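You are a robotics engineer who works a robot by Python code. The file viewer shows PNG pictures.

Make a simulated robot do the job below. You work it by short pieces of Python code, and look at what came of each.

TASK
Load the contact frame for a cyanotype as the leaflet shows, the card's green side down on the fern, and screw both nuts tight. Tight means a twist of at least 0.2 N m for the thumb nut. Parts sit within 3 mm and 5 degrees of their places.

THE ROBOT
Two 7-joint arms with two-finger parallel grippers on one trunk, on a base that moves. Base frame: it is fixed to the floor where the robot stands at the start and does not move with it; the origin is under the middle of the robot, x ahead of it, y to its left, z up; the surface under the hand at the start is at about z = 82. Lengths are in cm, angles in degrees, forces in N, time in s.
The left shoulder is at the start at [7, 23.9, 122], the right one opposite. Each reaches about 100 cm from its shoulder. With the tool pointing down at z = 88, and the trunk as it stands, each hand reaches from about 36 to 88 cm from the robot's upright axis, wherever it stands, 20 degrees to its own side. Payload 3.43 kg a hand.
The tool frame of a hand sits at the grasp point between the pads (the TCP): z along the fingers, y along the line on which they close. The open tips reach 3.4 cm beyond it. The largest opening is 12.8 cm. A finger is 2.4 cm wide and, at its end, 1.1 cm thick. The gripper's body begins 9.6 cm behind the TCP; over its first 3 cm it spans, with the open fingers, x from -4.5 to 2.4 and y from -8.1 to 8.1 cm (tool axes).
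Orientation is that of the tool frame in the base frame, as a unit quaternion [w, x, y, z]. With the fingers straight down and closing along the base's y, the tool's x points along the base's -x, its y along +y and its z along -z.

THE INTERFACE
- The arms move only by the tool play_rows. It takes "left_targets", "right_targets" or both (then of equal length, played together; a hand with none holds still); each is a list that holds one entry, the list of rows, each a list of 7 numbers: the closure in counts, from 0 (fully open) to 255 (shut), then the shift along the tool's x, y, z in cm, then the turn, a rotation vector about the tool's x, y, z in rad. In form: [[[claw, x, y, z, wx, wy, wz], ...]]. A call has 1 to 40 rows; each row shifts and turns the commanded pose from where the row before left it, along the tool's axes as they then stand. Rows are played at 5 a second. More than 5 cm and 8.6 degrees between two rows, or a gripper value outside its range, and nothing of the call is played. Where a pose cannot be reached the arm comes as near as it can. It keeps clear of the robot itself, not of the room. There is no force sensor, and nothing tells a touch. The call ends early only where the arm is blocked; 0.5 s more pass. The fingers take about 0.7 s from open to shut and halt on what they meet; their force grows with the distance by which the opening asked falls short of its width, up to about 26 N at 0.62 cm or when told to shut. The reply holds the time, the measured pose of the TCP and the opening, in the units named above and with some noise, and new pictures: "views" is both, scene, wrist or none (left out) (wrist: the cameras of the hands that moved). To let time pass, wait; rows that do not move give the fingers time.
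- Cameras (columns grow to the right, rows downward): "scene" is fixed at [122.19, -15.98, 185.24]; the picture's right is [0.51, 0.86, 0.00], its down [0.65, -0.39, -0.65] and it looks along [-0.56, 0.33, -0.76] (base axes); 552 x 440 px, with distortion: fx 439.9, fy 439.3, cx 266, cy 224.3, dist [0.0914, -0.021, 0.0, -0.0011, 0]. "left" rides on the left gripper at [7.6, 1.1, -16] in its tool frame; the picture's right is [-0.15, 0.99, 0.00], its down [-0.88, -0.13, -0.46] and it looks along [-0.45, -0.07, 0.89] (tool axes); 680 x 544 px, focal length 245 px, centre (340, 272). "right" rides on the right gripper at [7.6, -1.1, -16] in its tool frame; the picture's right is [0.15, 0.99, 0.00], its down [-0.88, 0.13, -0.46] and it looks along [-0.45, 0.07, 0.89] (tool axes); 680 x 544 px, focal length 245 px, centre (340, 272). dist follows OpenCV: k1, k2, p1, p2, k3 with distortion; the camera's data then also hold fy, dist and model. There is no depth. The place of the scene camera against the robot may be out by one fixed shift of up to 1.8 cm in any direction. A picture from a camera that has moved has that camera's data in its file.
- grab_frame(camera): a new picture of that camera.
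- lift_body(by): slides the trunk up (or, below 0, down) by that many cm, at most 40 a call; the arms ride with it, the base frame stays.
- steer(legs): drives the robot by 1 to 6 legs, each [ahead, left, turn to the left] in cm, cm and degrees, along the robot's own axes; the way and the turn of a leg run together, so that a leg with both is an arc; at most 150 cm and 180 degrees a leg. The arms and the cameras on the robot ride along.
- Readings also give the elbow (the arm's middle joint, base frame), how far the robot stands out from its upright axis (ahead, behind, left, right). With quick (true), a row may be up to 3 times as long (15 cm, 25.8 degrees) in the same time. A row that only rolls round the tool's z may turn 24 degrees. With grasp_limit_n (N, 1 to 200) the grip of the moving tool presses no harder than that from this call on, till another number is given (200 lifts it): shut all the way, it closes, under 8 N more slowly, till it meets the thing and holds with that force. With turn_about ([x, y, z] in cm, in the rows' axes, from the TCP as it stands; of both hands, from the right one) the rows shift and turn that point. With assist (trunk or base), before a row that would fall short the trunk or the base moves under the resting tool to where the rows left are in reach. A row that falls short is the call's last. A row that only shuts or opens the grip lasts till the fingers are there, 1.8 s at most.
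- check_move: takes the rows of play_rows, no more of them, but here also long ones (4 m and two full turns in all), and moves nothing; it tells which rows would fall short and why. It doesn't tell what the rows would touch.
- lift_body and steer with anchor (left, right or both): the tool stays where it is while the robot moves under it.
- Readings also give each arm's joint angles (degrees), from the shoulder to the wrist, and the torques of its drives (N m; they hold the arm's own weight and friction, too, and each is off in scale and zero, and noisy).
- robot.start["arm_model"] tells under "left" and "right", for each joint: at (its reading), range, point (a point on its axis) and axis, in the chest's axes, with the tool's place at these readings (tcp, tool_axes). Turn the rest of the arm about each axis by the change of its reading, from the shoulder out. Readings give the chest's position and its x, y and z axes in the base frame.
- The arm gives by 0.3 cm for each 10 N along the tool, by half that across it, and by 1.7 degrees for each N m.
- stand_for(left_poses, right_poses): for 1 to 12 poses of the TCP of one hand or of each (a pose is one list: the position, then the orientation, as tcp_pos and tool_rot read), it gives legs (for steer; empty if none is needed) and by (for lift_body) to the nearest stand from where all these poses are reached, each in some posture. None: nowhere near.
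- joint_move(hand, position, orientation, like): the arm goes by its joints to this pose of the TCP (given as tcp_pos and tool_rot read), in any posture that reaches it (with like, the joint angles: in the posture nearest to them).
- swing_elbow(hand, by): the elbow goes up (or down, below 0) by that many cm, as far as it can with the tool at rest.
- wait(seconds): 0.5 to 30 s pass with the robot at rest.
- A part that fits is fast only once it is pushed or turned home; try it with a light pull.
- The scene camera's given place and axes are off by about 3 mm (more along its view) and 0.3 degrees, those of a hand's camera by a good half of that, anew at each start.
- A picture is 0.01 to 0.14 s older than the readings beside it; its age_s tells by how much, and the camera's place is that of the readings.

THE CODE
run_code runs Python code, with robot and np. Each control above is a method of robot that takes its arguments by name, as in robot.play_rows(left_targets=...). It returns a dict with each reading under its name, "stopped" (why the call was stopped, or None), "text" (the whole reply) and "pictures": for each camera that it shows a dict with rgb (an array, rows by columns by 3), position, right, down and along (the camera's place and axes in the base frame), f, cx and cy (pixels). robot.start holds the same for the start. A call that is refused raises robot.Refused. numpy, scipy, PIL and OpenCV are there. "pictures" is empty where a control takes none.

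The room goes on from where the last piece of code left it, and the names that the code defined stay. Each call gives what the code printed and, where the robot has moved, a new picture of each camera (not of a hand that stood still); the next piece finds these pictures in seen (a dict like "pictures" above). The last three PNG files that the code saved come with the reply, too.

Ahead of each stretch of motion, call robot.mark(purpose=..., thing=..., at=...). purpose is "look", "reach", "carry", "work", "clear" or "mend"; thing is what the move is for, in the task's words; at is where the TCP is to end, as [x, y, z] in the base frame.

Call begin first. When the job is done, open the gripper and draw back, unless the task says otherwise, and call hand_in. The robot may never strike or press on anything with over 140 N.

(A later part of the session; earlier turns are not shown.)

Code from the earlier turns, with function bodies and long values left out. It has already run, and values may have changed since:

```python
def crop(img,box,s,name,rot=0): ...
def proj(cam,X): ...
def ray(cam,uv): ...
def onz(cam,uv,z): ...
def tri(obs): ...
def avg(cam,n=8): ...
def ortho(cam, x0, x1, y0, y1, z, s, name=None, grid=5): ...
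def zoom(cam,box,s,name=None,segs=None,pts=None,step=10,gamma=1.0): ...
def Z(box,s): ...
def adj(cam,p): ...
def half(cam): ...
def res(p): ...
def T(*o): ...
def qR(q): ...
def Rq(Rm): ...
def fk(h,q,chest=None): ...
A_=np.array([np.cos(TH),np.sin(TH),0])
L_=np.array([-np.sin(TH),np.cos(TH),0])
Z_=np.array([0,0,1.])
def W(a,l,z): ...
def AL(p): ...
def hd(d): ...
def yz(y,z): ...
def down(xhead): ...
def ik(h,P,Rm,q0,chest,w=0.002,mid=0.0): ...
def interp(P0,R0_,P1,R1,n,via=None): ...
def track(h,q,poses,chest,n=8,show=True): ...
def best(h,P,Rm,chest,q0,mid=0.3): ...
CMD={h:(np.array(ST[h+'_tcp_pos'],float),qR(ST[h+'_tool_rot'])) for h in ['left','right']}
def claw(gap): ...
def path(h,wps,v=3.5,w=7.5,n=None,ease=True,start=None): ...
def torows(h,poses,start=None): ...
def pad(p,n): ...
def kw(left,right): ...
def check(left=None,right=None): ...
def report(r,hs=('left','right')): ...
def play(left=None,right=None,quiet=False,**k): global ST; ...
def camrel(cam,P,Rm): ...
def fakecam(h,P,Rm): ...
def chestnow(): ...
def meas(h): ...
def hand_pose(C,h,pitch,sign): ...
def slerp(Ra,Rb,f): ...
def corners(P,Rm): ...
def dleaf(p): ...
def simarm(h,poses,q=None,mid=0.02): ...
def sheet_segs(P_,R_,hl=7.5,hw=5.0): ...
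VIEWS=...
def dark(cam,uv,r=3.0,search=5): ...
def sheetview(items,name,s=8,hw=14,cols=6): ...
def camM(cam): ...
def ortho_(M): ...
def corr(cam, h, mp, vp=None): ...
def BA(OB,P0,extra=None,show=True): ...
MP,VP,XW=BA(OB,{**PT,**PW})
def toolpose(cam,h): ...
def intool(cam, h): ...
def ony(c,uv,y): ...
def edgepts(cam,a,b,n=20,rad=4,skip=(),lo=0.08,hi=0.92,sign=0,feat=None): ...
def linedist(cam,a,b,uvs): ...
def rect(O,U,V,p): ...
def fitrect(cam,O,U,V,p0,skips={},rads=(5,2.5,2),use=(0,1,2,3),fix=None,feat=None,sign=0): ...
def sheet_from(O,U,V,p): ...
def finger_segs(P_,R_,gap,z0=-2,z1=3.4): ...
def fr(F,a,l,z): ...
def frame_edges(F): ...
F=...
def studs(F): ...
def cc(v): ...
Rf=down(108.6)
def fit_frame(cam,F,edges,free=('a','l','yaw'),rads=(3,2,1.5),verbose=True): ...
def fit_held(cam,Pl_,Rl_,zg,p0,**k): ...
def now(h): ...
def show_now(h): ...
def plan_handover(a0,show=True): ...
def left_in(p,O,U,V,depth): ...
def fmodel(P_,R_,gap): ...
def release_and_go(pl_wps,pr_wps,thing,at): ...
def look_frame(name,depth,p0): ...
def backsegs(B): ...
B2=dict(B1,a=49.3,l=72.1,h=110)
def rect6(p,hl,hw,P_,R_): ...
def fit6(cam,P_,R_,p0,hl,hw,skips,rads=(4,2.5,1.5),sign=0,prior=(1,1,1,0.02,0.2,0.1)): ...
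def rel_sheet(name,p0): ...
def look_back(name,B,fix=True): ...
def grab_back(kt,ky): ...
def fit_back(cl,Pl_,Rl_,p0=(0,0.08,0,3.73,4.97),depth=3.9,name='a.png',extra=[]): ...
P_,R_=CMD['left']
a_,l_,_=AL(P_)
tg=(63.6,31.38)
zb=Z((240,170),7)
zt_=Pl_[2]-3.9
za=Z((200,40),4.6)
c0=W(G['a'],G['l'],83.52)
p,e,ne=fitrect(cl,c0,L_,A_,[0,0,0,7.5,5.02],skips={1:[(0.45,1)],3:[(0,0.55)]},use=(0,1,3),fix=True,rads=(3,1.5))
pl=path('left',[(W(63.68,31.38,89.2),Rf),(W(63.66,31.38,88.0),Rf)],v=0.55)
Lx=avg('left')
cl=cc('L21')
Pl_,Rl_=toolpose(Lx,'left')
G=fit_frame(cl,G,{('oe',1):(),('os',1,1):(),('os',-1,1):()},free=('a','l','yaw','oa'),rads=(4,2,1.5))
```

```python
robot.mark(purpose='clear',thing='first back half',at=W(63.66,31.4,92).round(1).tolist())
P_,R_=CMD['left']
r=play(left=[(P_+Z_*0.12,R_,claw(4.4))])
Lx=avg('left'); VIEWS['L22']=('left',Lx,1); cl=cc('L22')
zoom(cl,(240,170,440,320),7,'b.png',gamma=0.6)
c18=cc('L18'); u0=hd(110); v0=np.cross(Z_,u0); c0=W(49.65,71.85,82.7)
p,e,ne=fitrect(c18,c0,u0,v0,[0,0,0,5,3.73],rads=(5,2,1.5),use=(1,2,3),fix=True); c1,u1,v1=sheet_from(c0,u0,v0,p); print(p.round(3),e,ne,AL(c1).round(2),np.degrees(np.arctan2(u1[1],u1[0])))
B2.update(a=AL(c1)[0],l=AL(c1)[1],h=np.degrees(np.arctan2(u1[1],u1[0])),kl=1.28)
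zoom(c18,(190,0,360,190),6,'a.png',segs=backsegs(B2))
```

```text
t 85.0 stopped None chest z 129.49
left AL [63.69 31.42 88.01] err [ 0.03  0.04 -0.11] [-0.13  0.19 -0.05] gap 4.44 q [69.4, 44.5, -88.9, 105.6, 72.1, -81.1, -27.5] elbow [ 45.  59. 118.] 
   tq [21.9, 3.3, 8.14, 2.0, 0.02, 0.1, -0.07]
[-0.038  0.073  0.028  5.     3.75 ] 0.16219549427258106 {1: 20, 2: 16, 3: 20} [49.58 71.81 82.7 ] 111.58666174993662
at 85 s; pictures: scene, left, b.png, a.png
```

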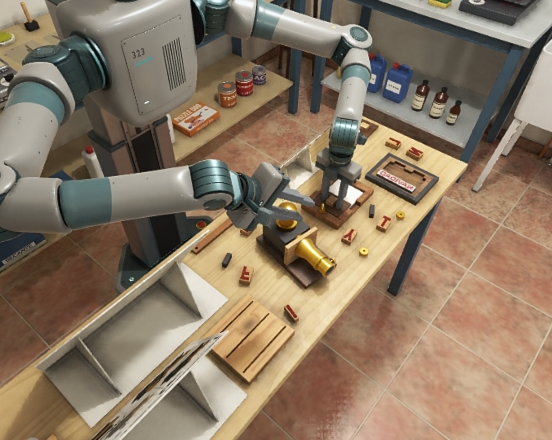

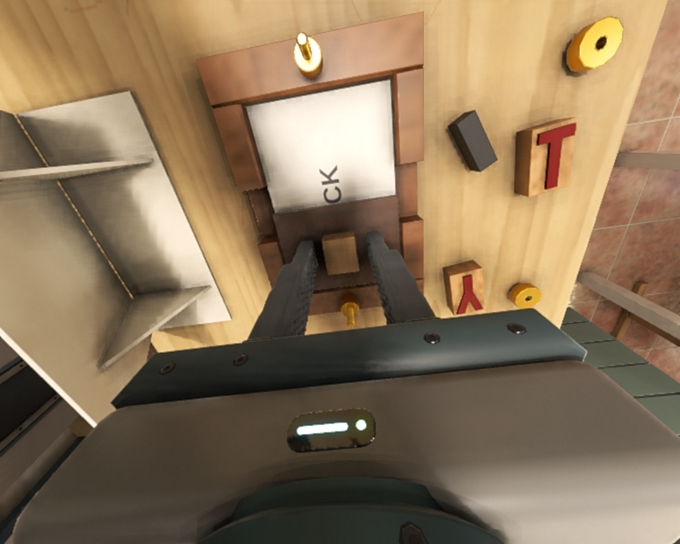

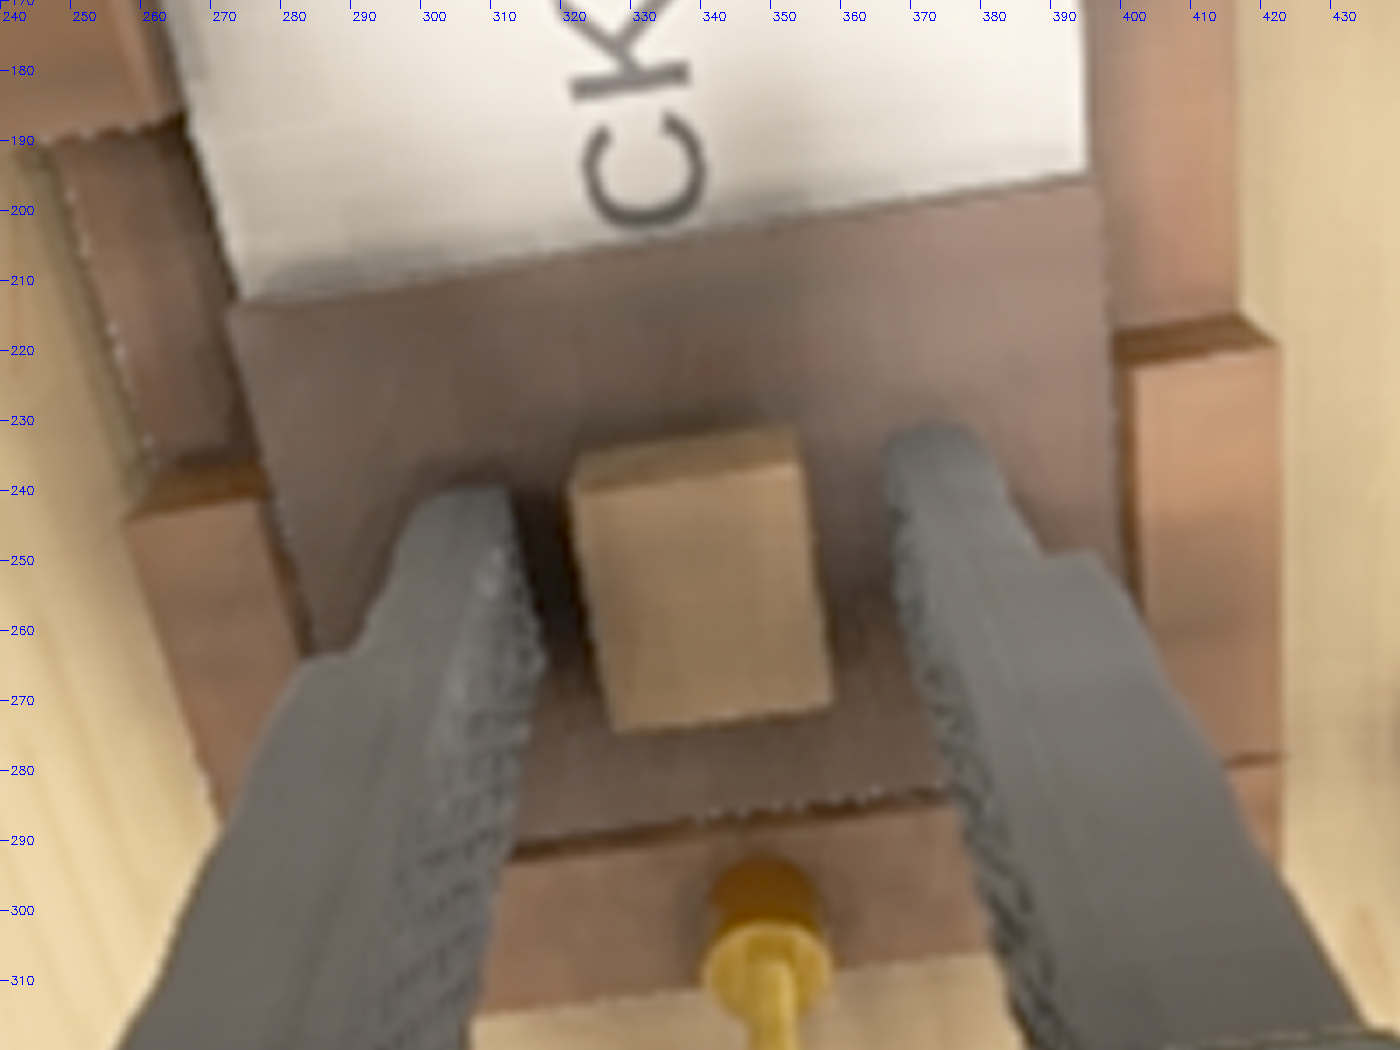

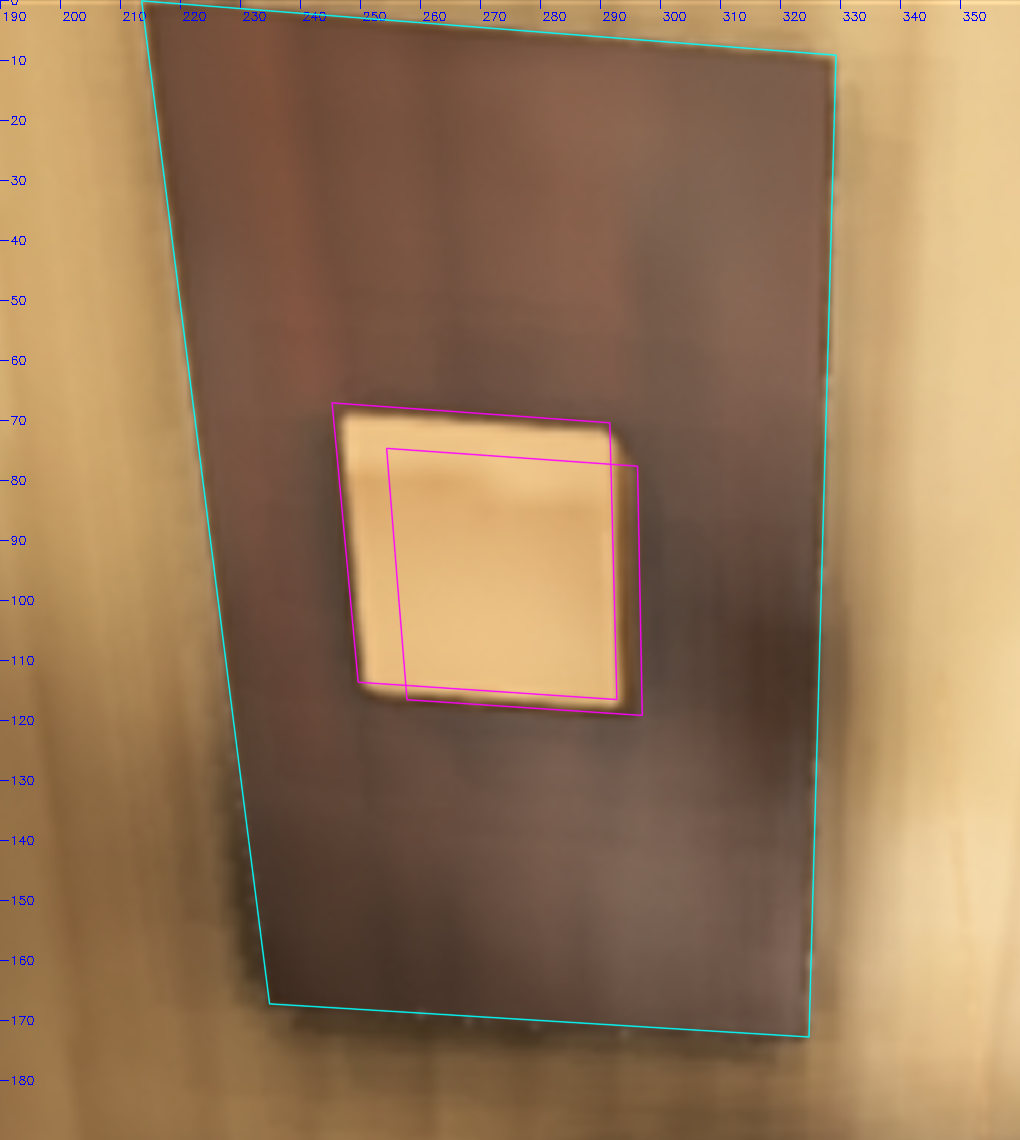

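```python
Rb2=down(B2['h']+90)
robot.mark(purpose='reach',thing='second back half',at=W(B2['a'],B2['l'],86.6).round(1).tolist())
pl=path('left',[(W(63.6,31.8,91.5),Rf),(W(61.5,43,96),slerp(Rf,Rb2,0.25)),(W(52,67.5,94),slerp(Rf,Rb2,0.9)),(W(B2['a']+0.05,B2['l']-0.08,89.0),Rb2,claw(4.6))],v=3.8)
check(left=pl); print(len(pl),simarm('left',pl))
r=play(left=pl)
kt,ky=look_back('L23',B2)
```

```text
every row is in reach
16 (array([ 62.85143396,  87.4369873 , -88.77391844,  96.93695753,
        85.49633796, -64.40160791,  13.75020776]), array([ 19.30558087,  74.18035196, 127.3647375 ]), np.float64(46.372544649325555), np.float64(6.484724206504582e-05))
t 89.9 stopped None chest z 129.73
left AL [49.58 71.74 89.05] err [-0.04  0.01  0.05] [-0.13 -0.1  -0.38] gap 4.57 q [61.6, 87.8, -87.5, 97.8, 85.0, -64.2, 14.1] elbow [ 19.  75. 128.] 
   tq [9.42, 13.29, 7.69, 0.23, -0.1, 0.06, 0.02]
knob [-6.200e-02  1.700e-01  1.000e-03  1.284e+00  1.483e+00] 0.09 {0: 20, 1: 20, 2: 20, 3: 20} in tool [0.17 0.09 4.44]
plate [-6.900e-02  1.410e-01 -5.000e-03  5.034e+00  3.798e+00] 0.09 {0: 17, 1: 17, 2: 15, 3: 10} in tool [0.14 0.09 6.34] yaw in tool -0.14
at 90 s; pictures: scene, left, a.png
```

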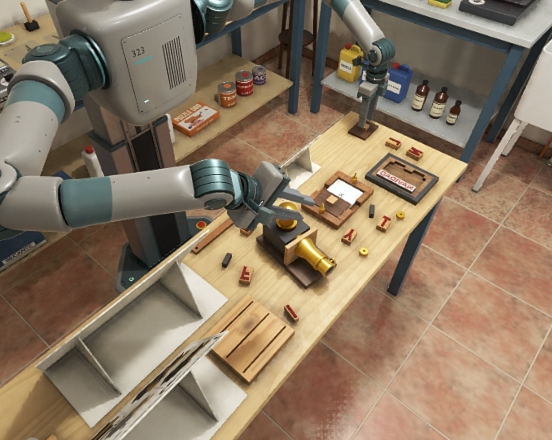

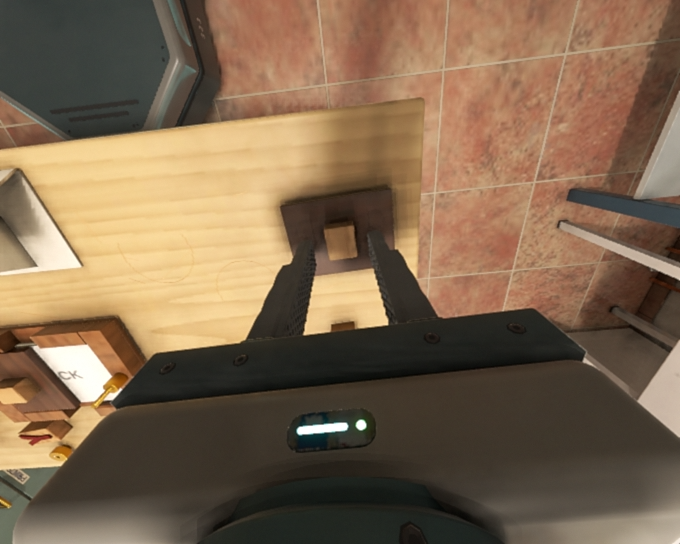

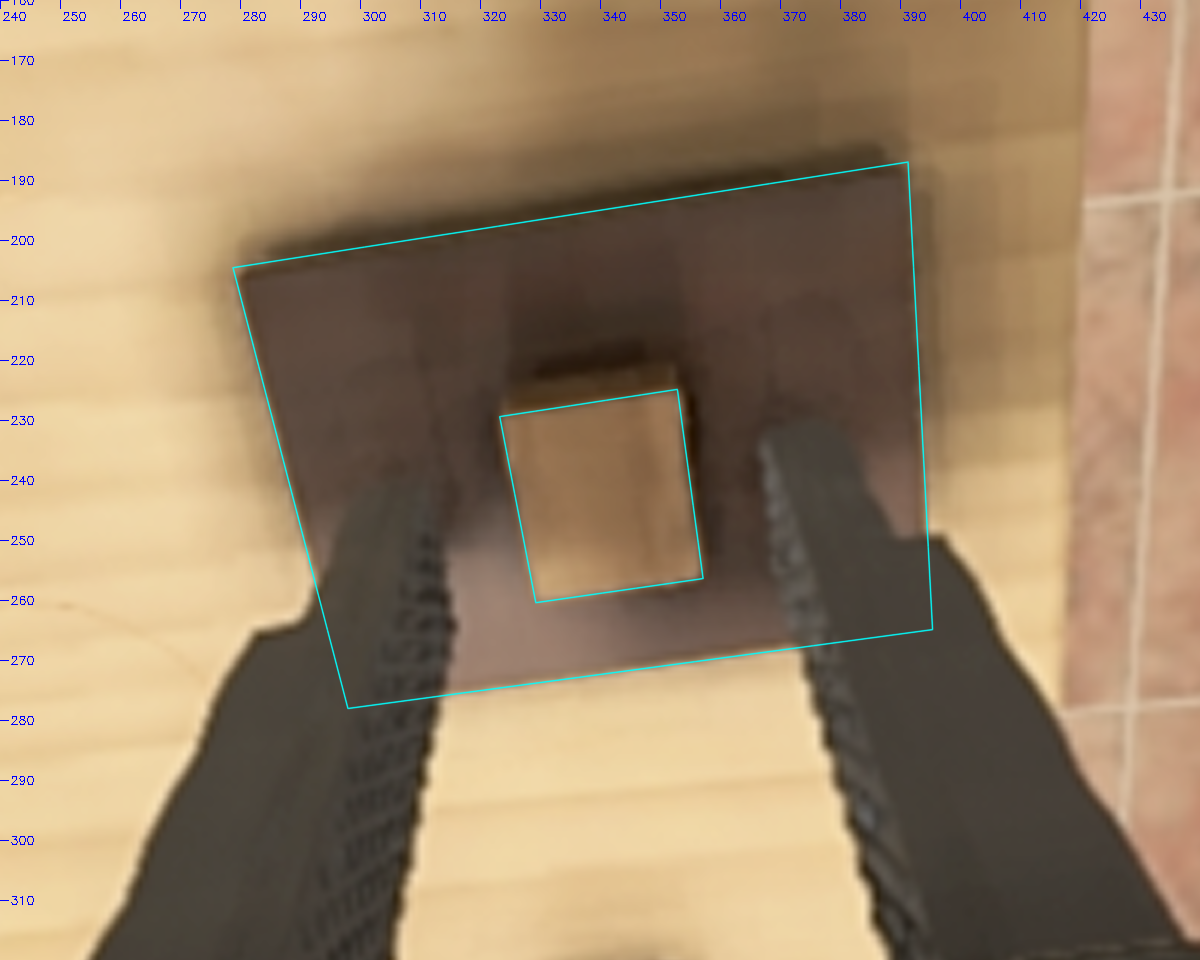

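```python
r=grab_back(kt,ky)
assert 2.3<r['left_finger_gap']<2.7
robot.mark(purpose='carry',thing='second back half',at=W(63.66,38.9,88.1).round(1).tolist())
P_,R_=CMD['left']; a_,l_,_=AL(P_)
tg=(63.66,38.9)
pl=path('left',[(W(a_+0.2,l_-0.3,90.5),R_),(W(56,60,96),slerp(R_,Rf,0.5)),(W(63.2,41.5,96),Rf),(W(*tg,93),Rf),(W(*tg,89.7),Rf)],v=3.6)
c=check(left=pl); assert 'every row' in c['text']
r=play(left=pl)
Lx=avg('left'); VIEWS['L24']=('left',Lx,1); cl=cc('L24'); Pl_,Rl_=toolpose(Lx,'left'); show_now('left')
G=dict(F); G.update(a=63.6,l=35.0,yaw=0.0)
G=fit_frame(cl,G,{('oe',1):(),('os',1,1):(),('os',-1,1):()},free=('a','l','yaw','oa'),rads=(4,2,1.5))
zoom(cl,(240,150,440,330),7,'a.png',segs=list(frame_edges(G).values())+[(a,b,(255,255,0)) for a,b in rect(Pl_+Rl_[:,2]*3.9,Rl_[:,0],Rl_[:,1],[-0.05,0.08,0,3.73,5.0])],gamma=0.6)
zoom(cl,(240,150,440,330),7,'b.png',gamma=0.6)
```

```text
t 91.7 stopped None chest z 129.73
left AL [49.45 71.79 86.49] err [-0.01  0.05 -0.11] [-0.1   0.13 -0.16] gap 2.55 q [59.4, 86.4, -88.6, 96.2, 84.7, -61.2, 14.4] elbow [ 20.  74. 127.] 
   tq [8.33, 13.57, 6.69, 0.66, 0.16, 0.01, -0.04]
every row is in reach
t 96.3 stopped None chest z 129.48
left AL [63.64 38.88 89.72] err [-0.02 -0.02  0.02] [-0.32  0.05  0.11] gap 2.55 q [69.4, 52.9, -86.7, 105.8, 74.4, -80.4, -35.8] elbow [ 41.  64. 120.] 
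   tq [19.94, 5.45, 8.23, 1.57, 0.04, 0.2, -0.07]
left now [63.45 38.71 89.73] err [-0.21 -0.19  0.03] [-0.25  0.06 -0.  ]
{'a': np.float64(63.55), 'l': np.float64(35.106), 'yaw': np.float64(0.005), 'oa': np.float64(7.021)} yawdeg 0.28 {('oe', 1): (13, -0.0), ('os', 1, 1): (16, 0.06), ('os', -1, 1): (14, -0.0)}
at 96 s; pictures: scene, left, a.png, b.png
```

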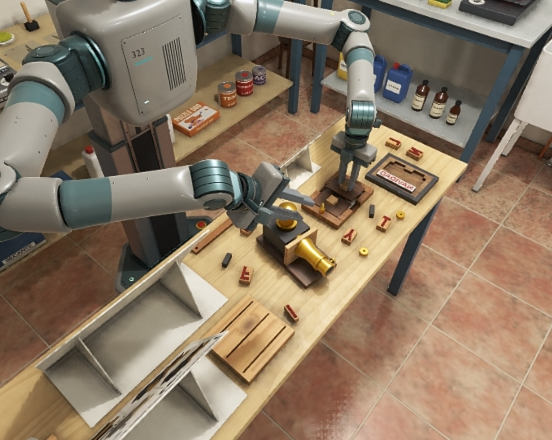

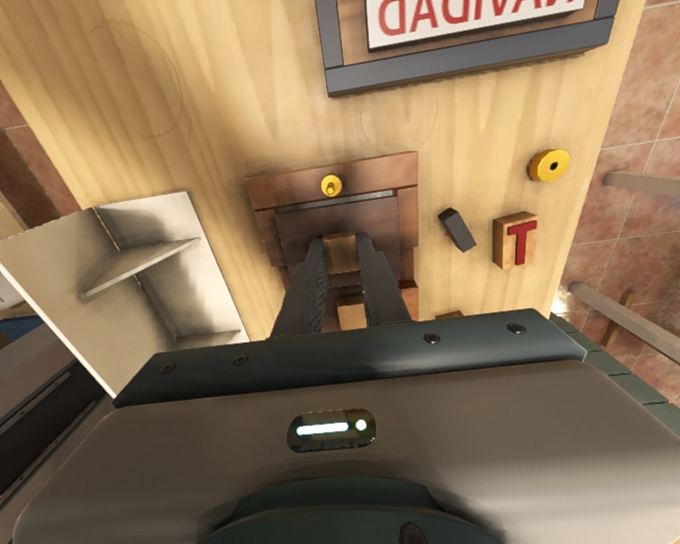

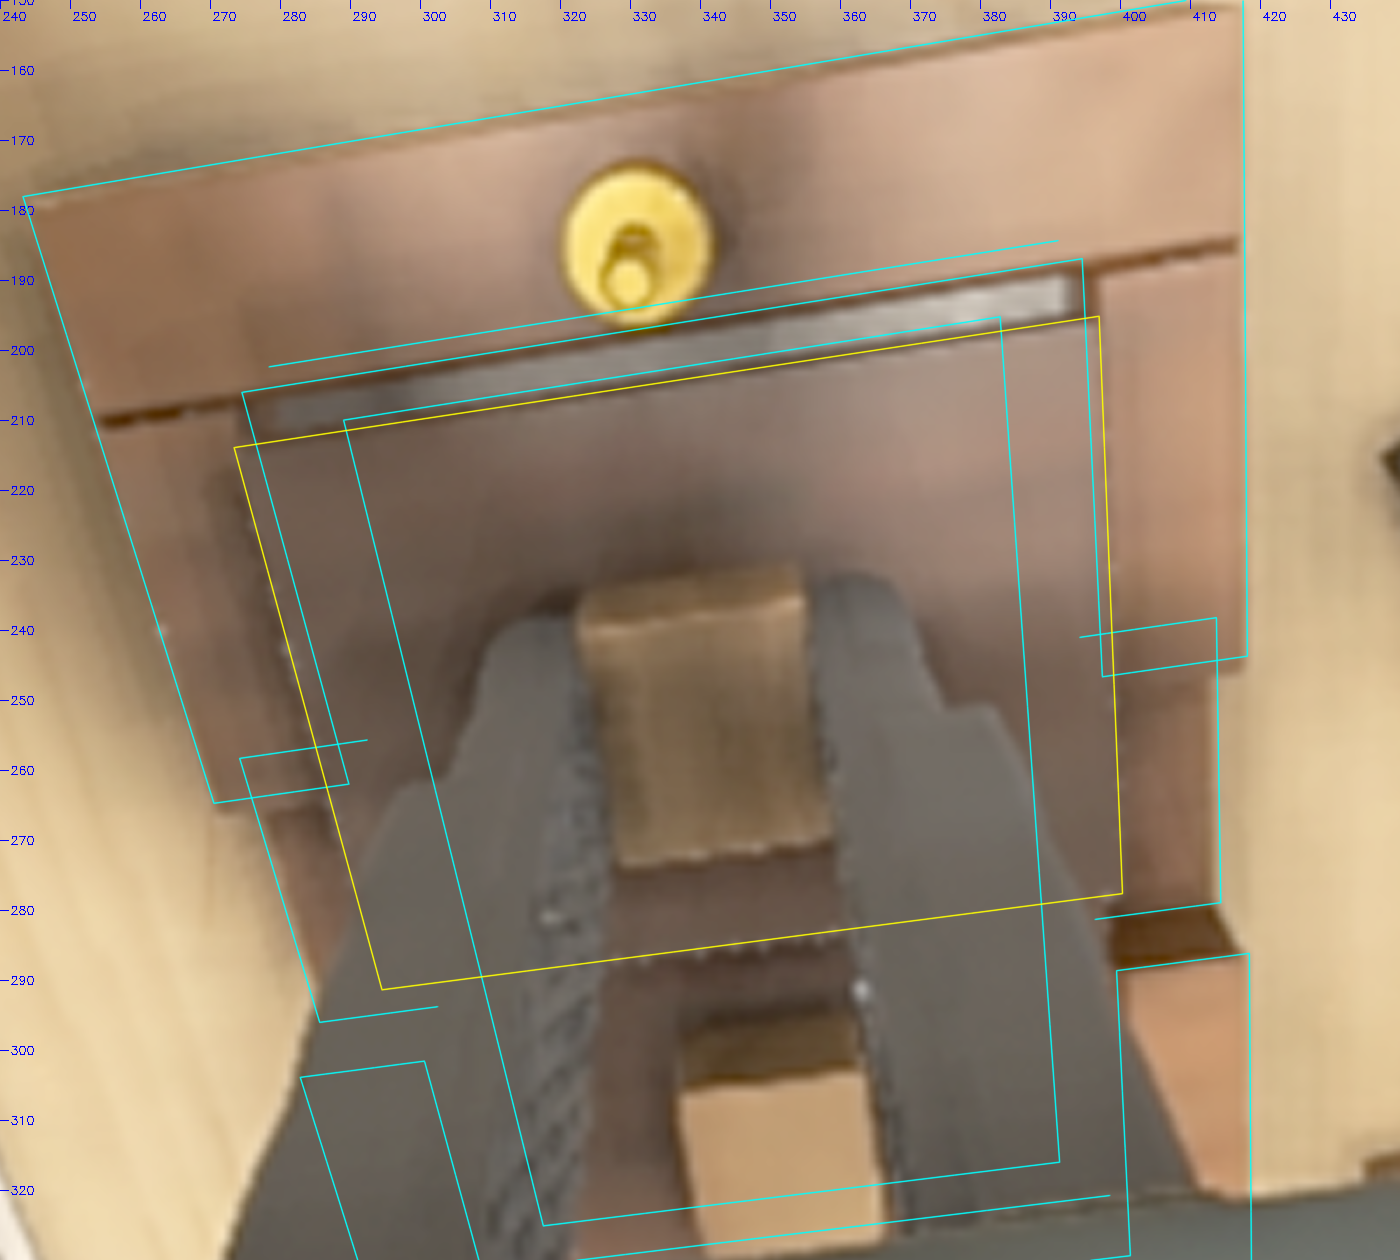

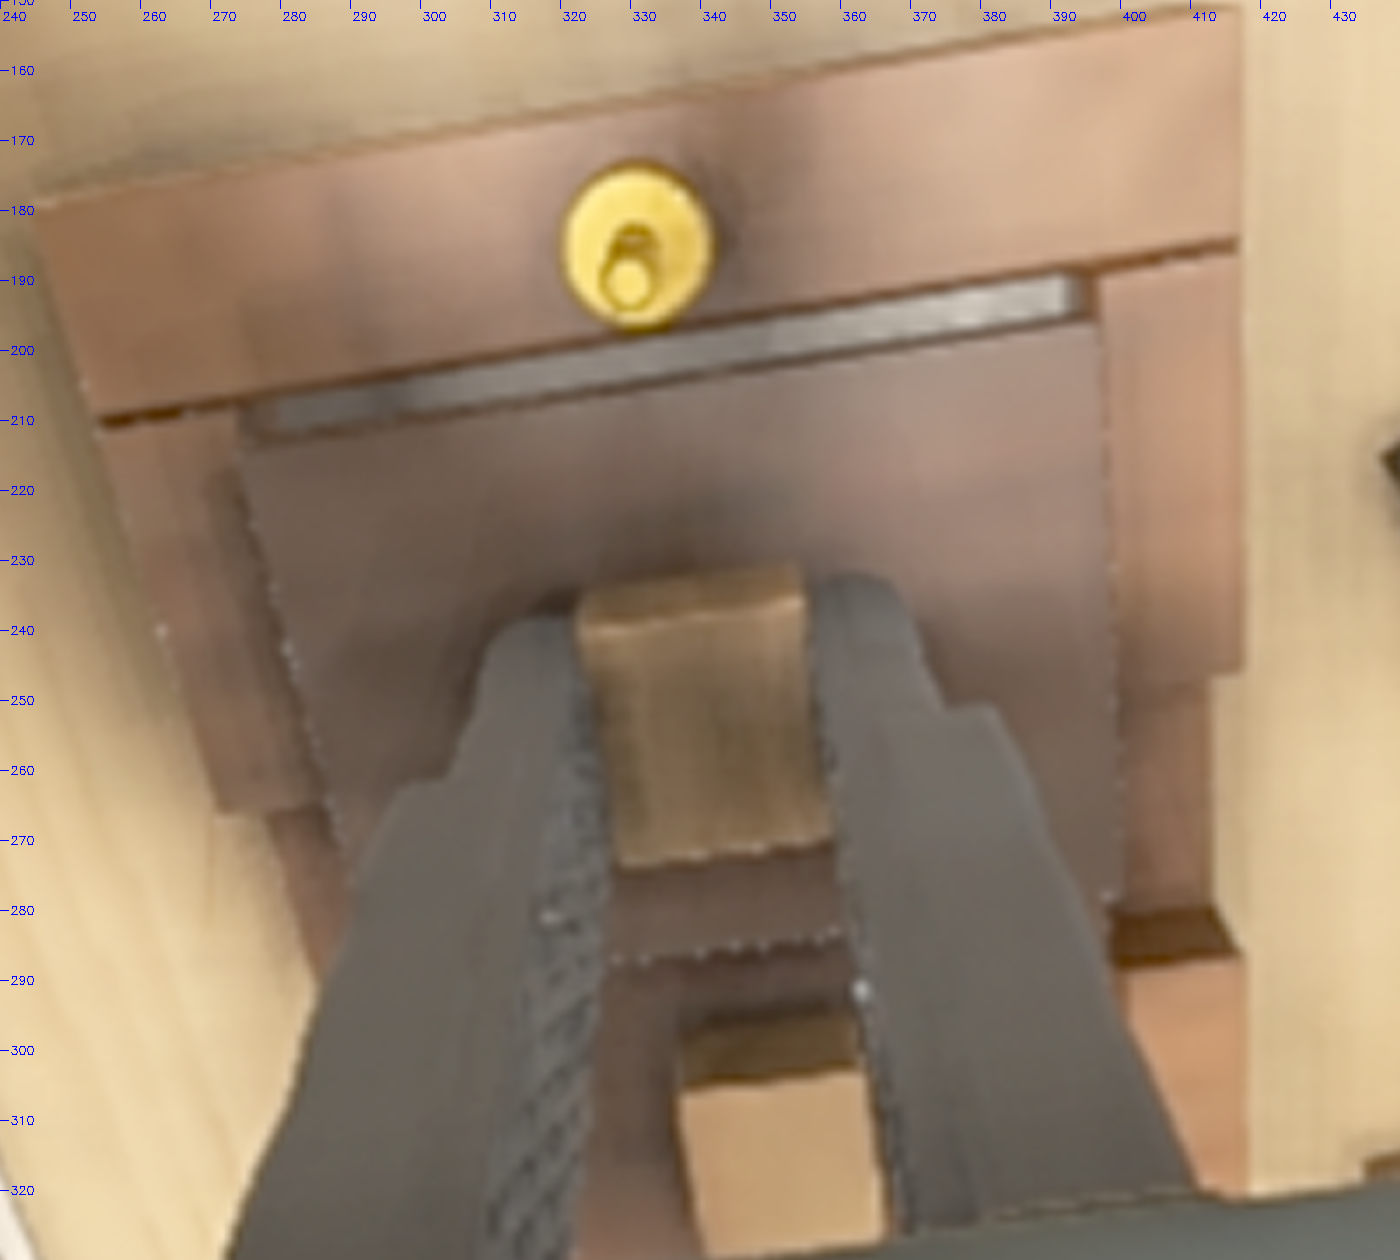

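```python
zb=Z((240,150),7); zt_=Pl_[2]-3.9
jl=[AL(onz(cl,zb(*uv),84.35)) for uv in [(108,423),(1232,246)]]
l0=np.mean(jl,0)[1]-7.72; print(np.round(jl,2),'frame l',l0,'yaw',np.degrees(np.arctan2(jl[1][1]-jl[0][1],jl[1][0]-jl[0][0])))
for n_,uv,z in [('far',(1098,330),zt_),('far',(1123,850),zt_),('near',(238,455),zt_),('near',(350,885),zt_),('right',(645,961),zt_),('right',(790,943),zt_),('left',(295,437),zt_-.6),('left',(1060,317),zt_-.6),('collar',(637,247),85.95),('tip',(628,284),88.4),('knob1 a',(680,1092),86.1),('knob1 b',(863,1070),86.1)]:
    print(n_,(AL(onz(cl,zb(*uv),z))-[G['a'],l0,0]).round(2))
```

```text
[[56.63 42.59 84.35]
 [70.42 42.64 84.35]] frame l 34.893063934740425 yaw 0.21646830520262317
far [ 4.96  7.33 85.83]
far [ 5.02  0.65 85.83]
near [-4.99  7.38 85.83]
near [-5.06  1.64 85.83]
right [-1.410e+00 -8.000e-02  8.583e+01]
right [ 0.55 -0.09 85.83]
left [-4.44  7.37 85.23]
left [ 4.65  7.41 85.23]
collar [-2.000e-02  8.990e+00  8.595e+01]
tip [-4.00e-02  8.99e+00  8.84e+01]
knob1 a [-1.24 -2.08 86.1 ]
knob1 b [ 1.3  -2.09 86.1 ]
at 96 s; pictures: none, as the robot has not moved
```

```python
pl=path('left',[(W(63.66,39.03,89.3),Rf),(W(63.64,39.02,88.05),Rf)],v=0.5)
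r=play(left=pl)
Lx=avg('left'); VIEWS['L25']=('left',Lx,1); cl=cc('L25'); Pl_,Rl_=toolpose(Lx,'left'); show_now('left')
zoom(cl,(235,150,435,330),7,'b.png',gamma=0.6)
```

```text
t 97.8 stopped None chest z 129.56
left AL [63.59 38.99 88.24] err [-0.05 -0.03  0.19] [ 0.    0.   -0.21] gap 2.55 q [68.1, 52.4, -87.1, 104.8, 73.1, -79.4, -36.3] elbow [ 41.  64. 119.] 
   tq [18.21, 6.34, 6.2, 0.74, -0.28, -0.01, -0.1]
left now [63.6  38.92 88.29] err [-0.04 -0.1   0.24] [ 0.16 -0.02 -0.2 ]
at 98 s; pictures: scene, left, b.png
```

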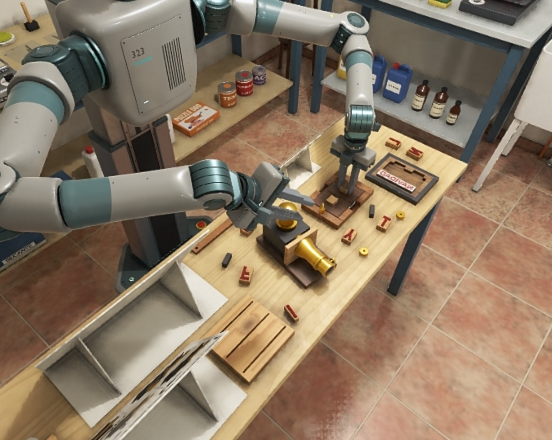

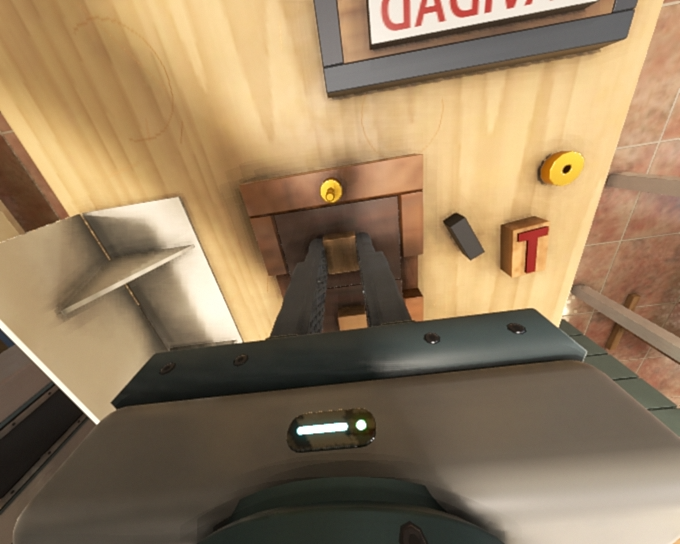

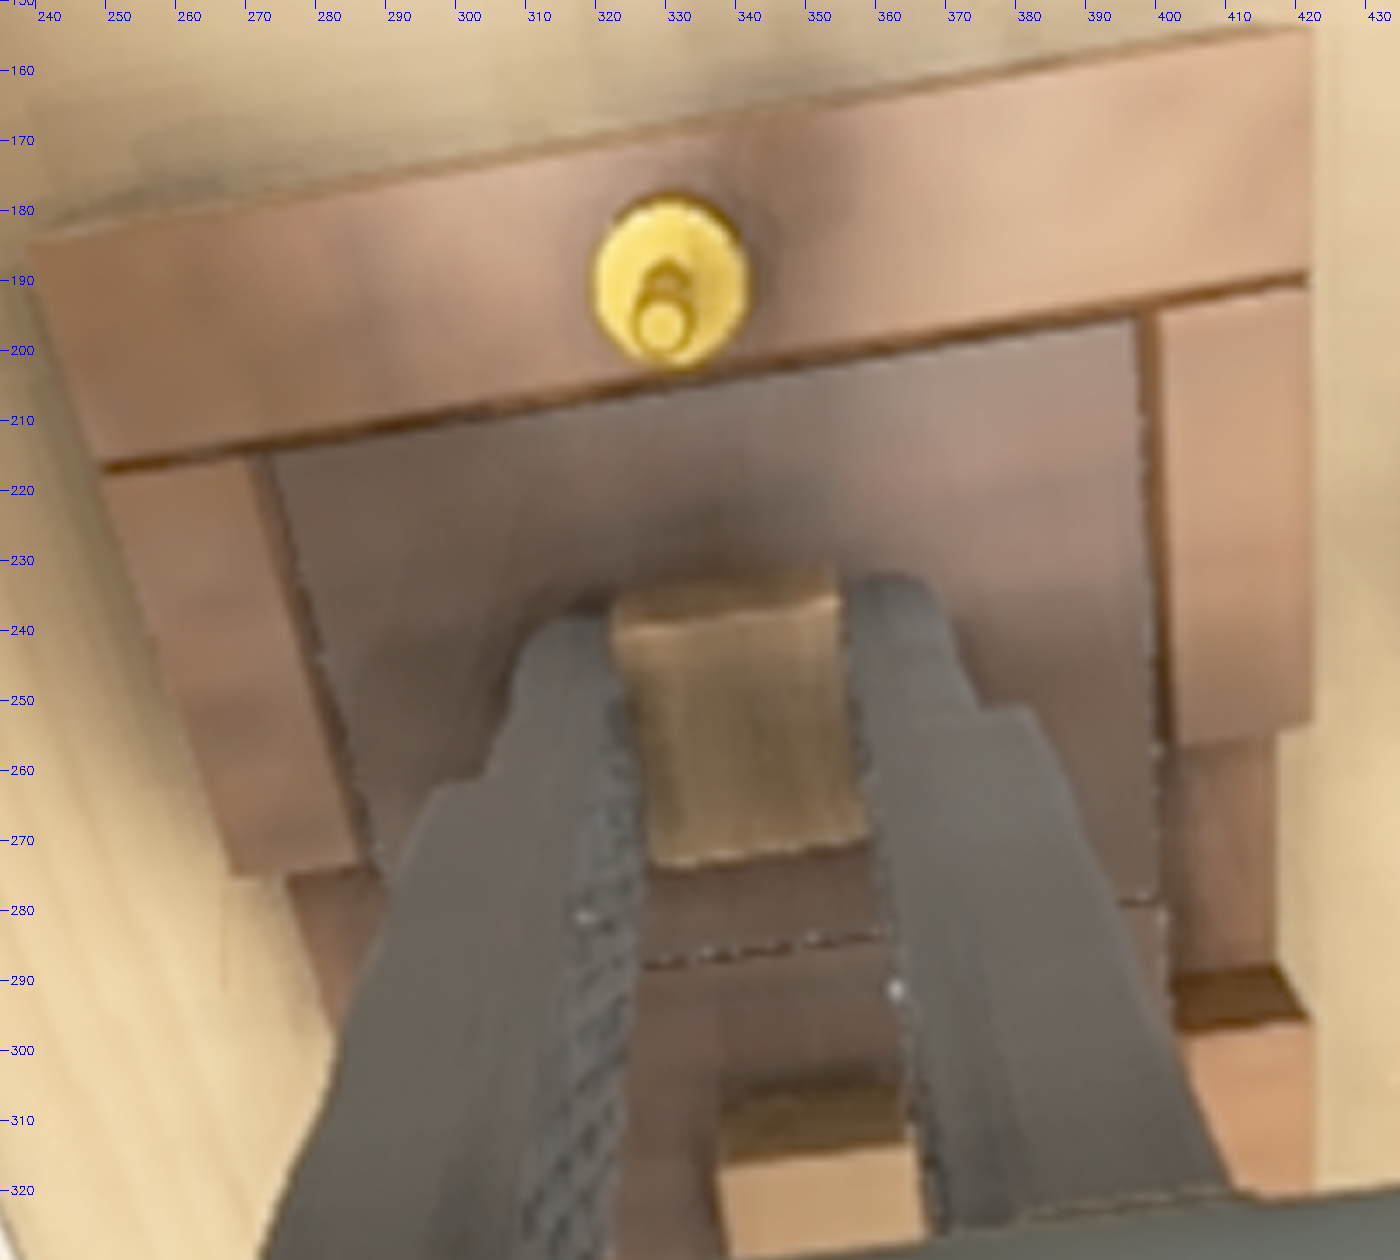

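```python
robot.mark(purpose='clear',thing='second back half',at=W(63.6,39,92).round(1).tolist())
P_,R_=CMD['left']
r=play(left=[(P_+Z_*0.2,R_,claw(4.4))],quiet=True)
Lx=avg('left',4); VIEWS['L26']=('left',Lx,1); zoom(cc('L26'),(235,150,435,330),6,'b.png',gamma=0.6)
robot.mark(purpose='reach',thing='bar',at=W(43.87,0.57,85.75).round(1).tolist())
pl=path('left',[(W(63.4,38.6,92.5),Rf),(W(59.5,30,101),Rf),(W(52,17,103),Rf),(W(44.5,2.5,96),Rf),(W(43.85,0.65,88.6),Rf)],v=4.2)
c=check(left=pl); print(len(pl),simarm('left',pl))
for p_ in pl: print(AL(p_[0]).round(1),end=' ')
```

```text
every row is in reach
15 (array([ 69.42771053,   6.04450299, -99.75807392, 117.28900578,
        66.34823708, -89.14722562,  23.45440958]), array([ 54.49086721,  32.69503149, 114.00243468]), np.float64(20.780179156187085), np.float64(0.00012552846222637149))
[63.6 38.9 90.6] [63.1 38.  94.3] [62.  35.4 97.6] [ 60.4  31.9 100.2] [ 58.8  28.7 101.4] [ 56.8  25.2 102.2] [ 54.6  21.5 102.7] [ 52.5  17.9 103. ] [ 50.5  14.3 102.7] [ 48.4  10.3 101.5] [46.4  6.6 99.7] [45.   3.6 97.4] [44.3  1.9 94.8] [43.9  0.9 90.7] [43.8  0.7 88.6]
at 99 s; pictures: scene, left, b.png
```

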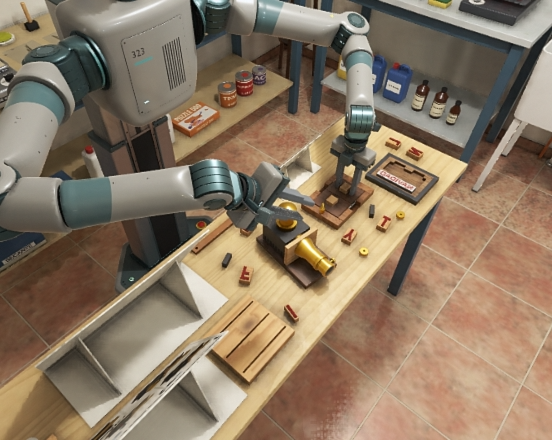

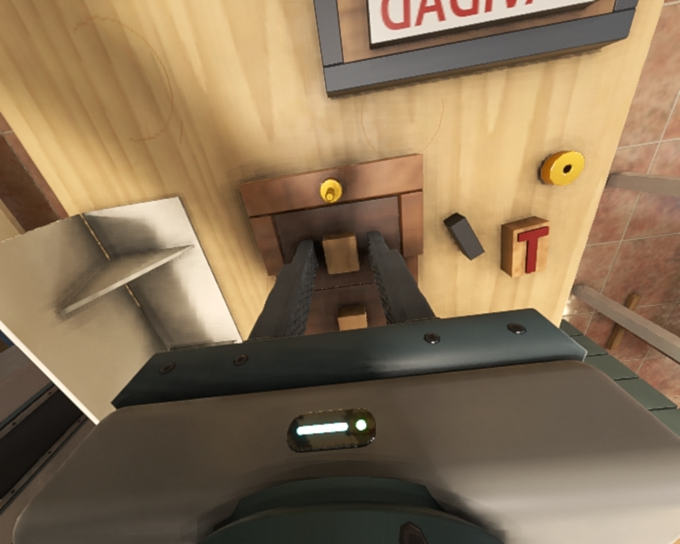

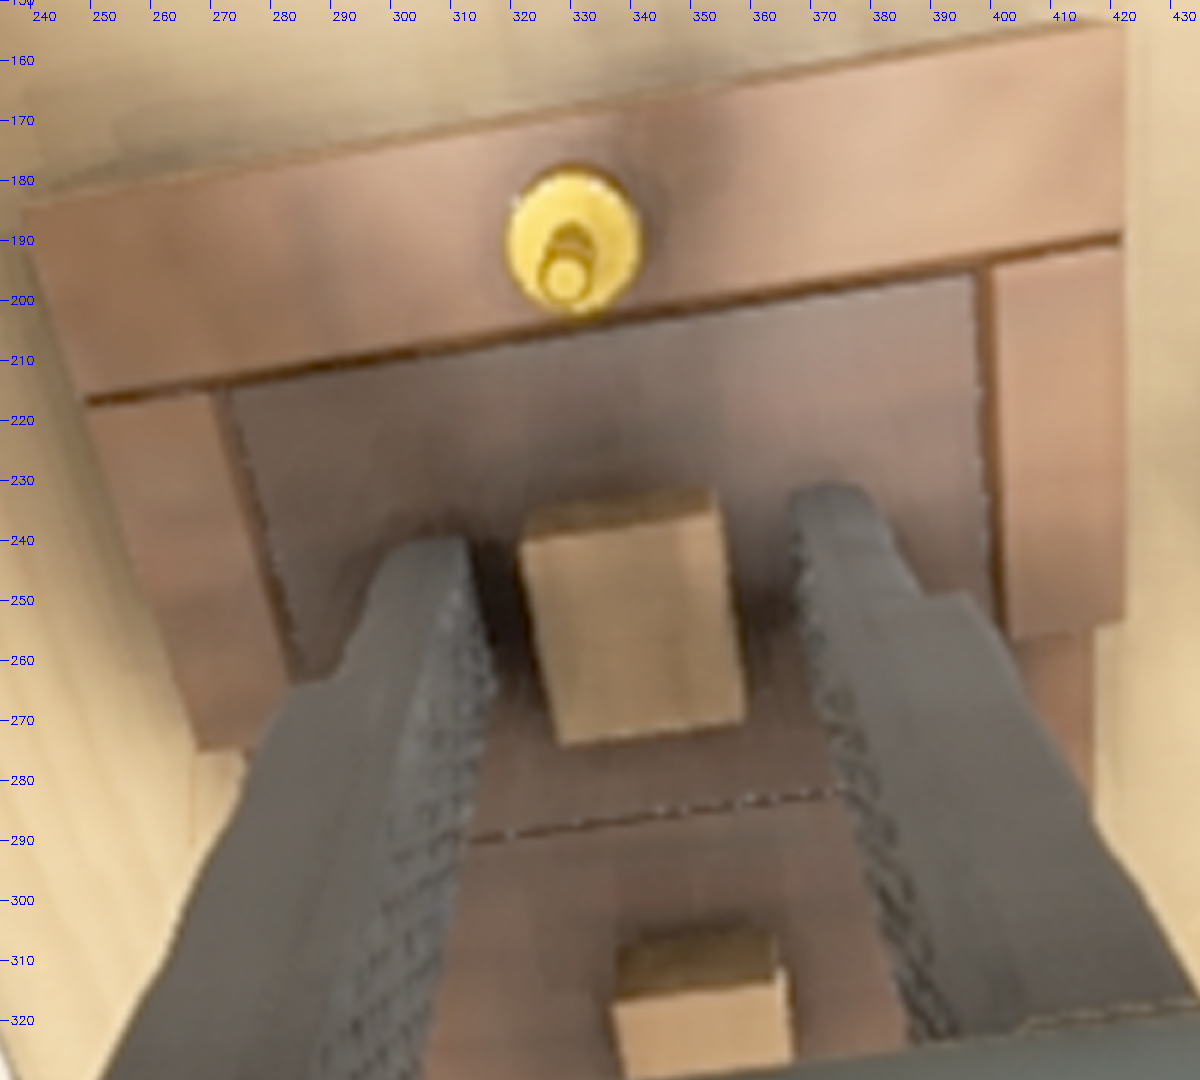

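```python
r=play(left=pl)
Lx=avg('left'); VIEWS['L27']=('left',Lx,1); cl=cc('L27'); Pl_,Rl_=toolpose(Lx,'left')
def disc(cam,uv,r0,thr=0.5):
    g=cam['rgb'].astype(float)[...,:2].mean(-1); c=np.array(uv,float); R_=int(r0*1.8)+2
    for it in range(5):
        yy,xx=np.mgrid[int(c[1])-R_:int(c[1])+R_+2,int(c[0])-R_:int(c[0])+R_+2]; d=np.hypot(xx-c[0],yy-c[1]); p=g[yy,xx]
        bg=np.median(p[(d>r0*1.35)&(d<r0*1.75)]); mn=np.percentile(p[d<r0*1.35],8)
        w=np.clip((bg-p)/(bg-mn),0,1); w=np.clip((w-0.25)/0.5,0,1)*(d<r0*1.5)
        c=np.array([(w*xx).sum(),(w*yy).sum()])/w.sum()
    return c,np.sqrt(w.sum()/np.pi)
hs=[]
for k,r0 in (('barL',4.2),('barR',2.5)):
    uv=proj(cl,XW[k]); c,rr=disc(cl,uv,r0); X=onz(cl,c,83.22); hs.append(X); print(k,uv.round(1),c.round(2),round(rr,2),AL(X).round(2),(Rl_.T@(X-Pl_)).round(2))
print(np.linalg.norm(hs[0]-hs[1]))
zoom(cl,(270,100,410,340),5.5,'a.png',pts=hs,gamma=0.8)
```

```text
t 103.0 stopped None chest z 129.62
left AL [43.81  0.69 88.71] err [-0.04  0.04  0.11] [ 0.09  0.07 -0.21] gap 4.4 q [67.1, 6.0, -97.6, 117.6, 65.1, -92.1, 22.8] elbow [ 54.  33. 112.] 
   tq [20.61, -2.38, 7.25, 3.61, -0.03, 0.2, -0.06]
barL [323.3 132.8] [325.78 132.25] 4.75 [44.08  9.47 83.22] [8.82 0.23 5.51]
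barR [352.7 318.3] [354.08 317.46] 2.7 [44.01 -8.24 83.22] [-8.89  0.25  5.45]
17.711509058866607
at 103 s; pictures: scene, left, a.png
```

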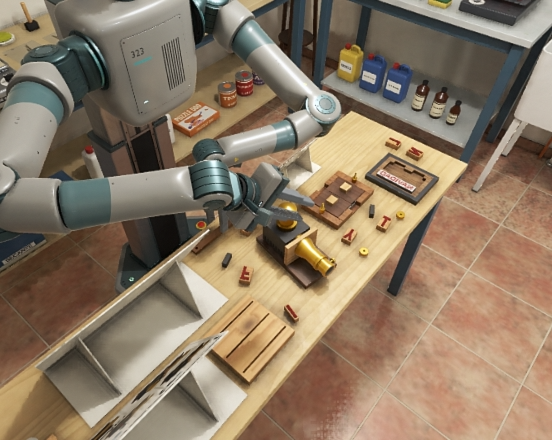

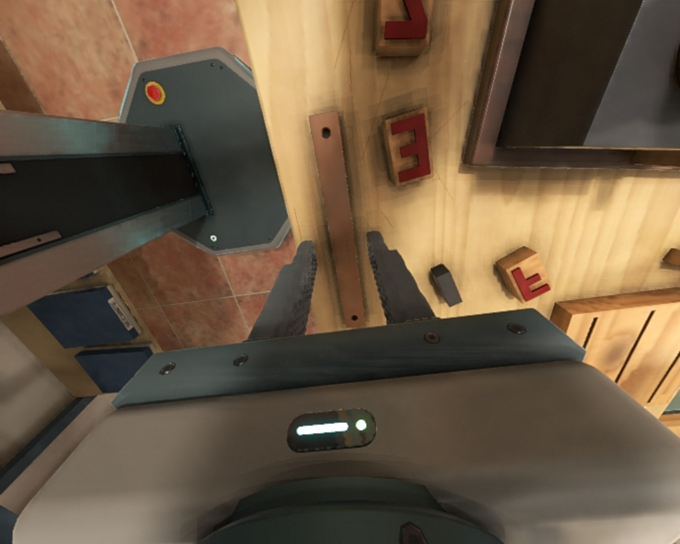

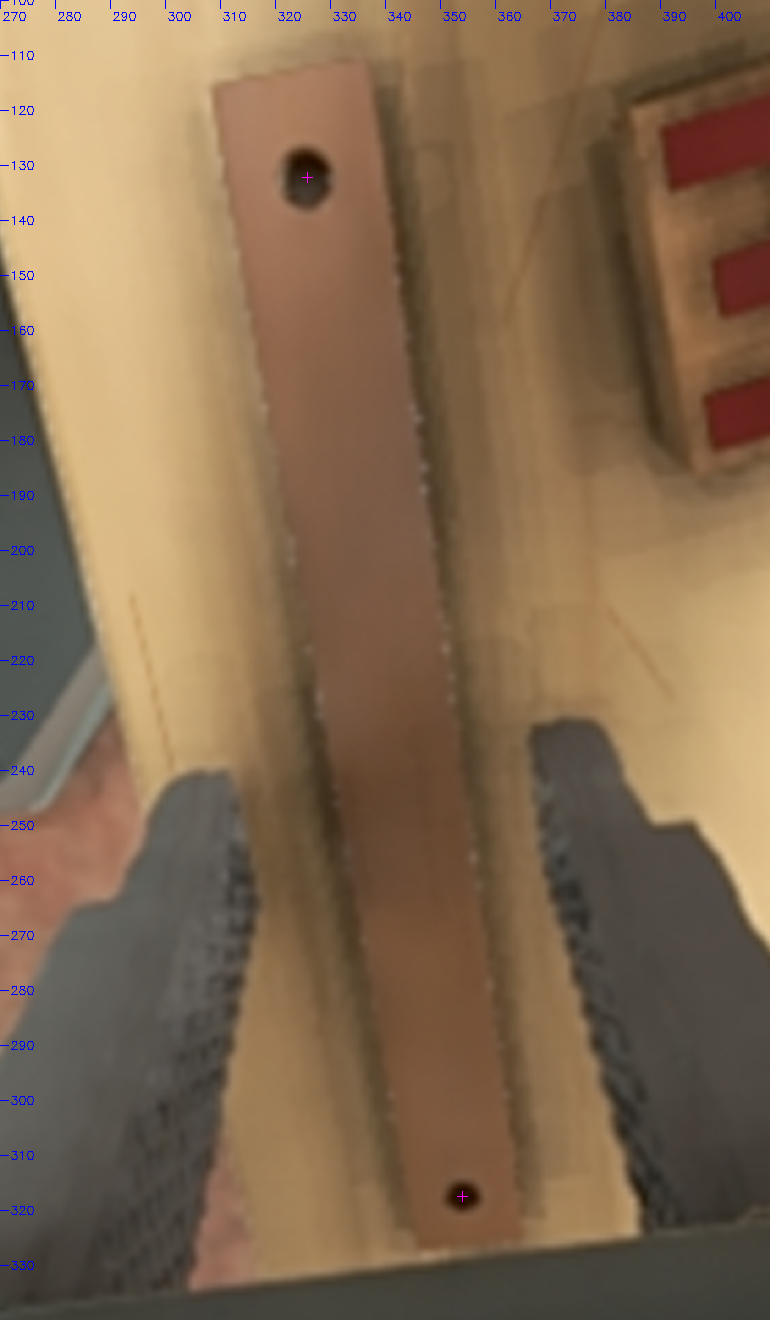

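```python
Pn=W(44.0,0.65-0.45,85.8)
pl=path('left',[(Pn,Rf,claw(3.8))],v=1.3)+[(Pn,Rf,255)]
r=play(left=pl,grasp_limit_n=20)
Lx=avg('left'); VIEWS['L28']=('left',Lx,1); cl=cc('L28'); Pl_,Rl_=toolpose(Lx,'left'); ct=intool(Lx,'left')
def bar_holes(ct,guess,depth,name='a.png'):
    out=[]
    for g,r0 in zip(guess,(5.3,2.9)):
        c,rr=disc(ct,proj(ct,np.array([g[0],g[1],depth])),r0); out.append(onz(ct,c,depth)); print(c.round(2),round(rr,2),out[-1].round(3))
    print('spacing',np.linalg.norm(out[0]-out[1]))
    return out
bh=bar_holes(ct,[(9.3,0.08),(-8.45,0.08)],2.65)
zoom(ct,(270,85,410,345),5.2,'a.png',pts=bh,gamma=0.8)
```

```text
t 105.1 stopped None chest z 129.62
left AL [44.05  0.23 85.82] err [0.05 0.03 0.02] [ 0.09  0.07 -0.21] gap 2.09 q [65.0, 5.8, -99.6, 114.8, 62.3, -90.1, 21.2] elbow [ 53.  33. 111.] 
   tq [19.98, -2.67, 7.43, 3.31, 0.06, 0.12, -0.06]
[320.51 124.4 ] 5.93 [9.165 0.075 2.65 ]
[353.78 331.21] 2.55 [-8.369  0.126  2.65 ]
spacing 17.533709388935723
at 105 s; pictures: scene, left, a.png
```

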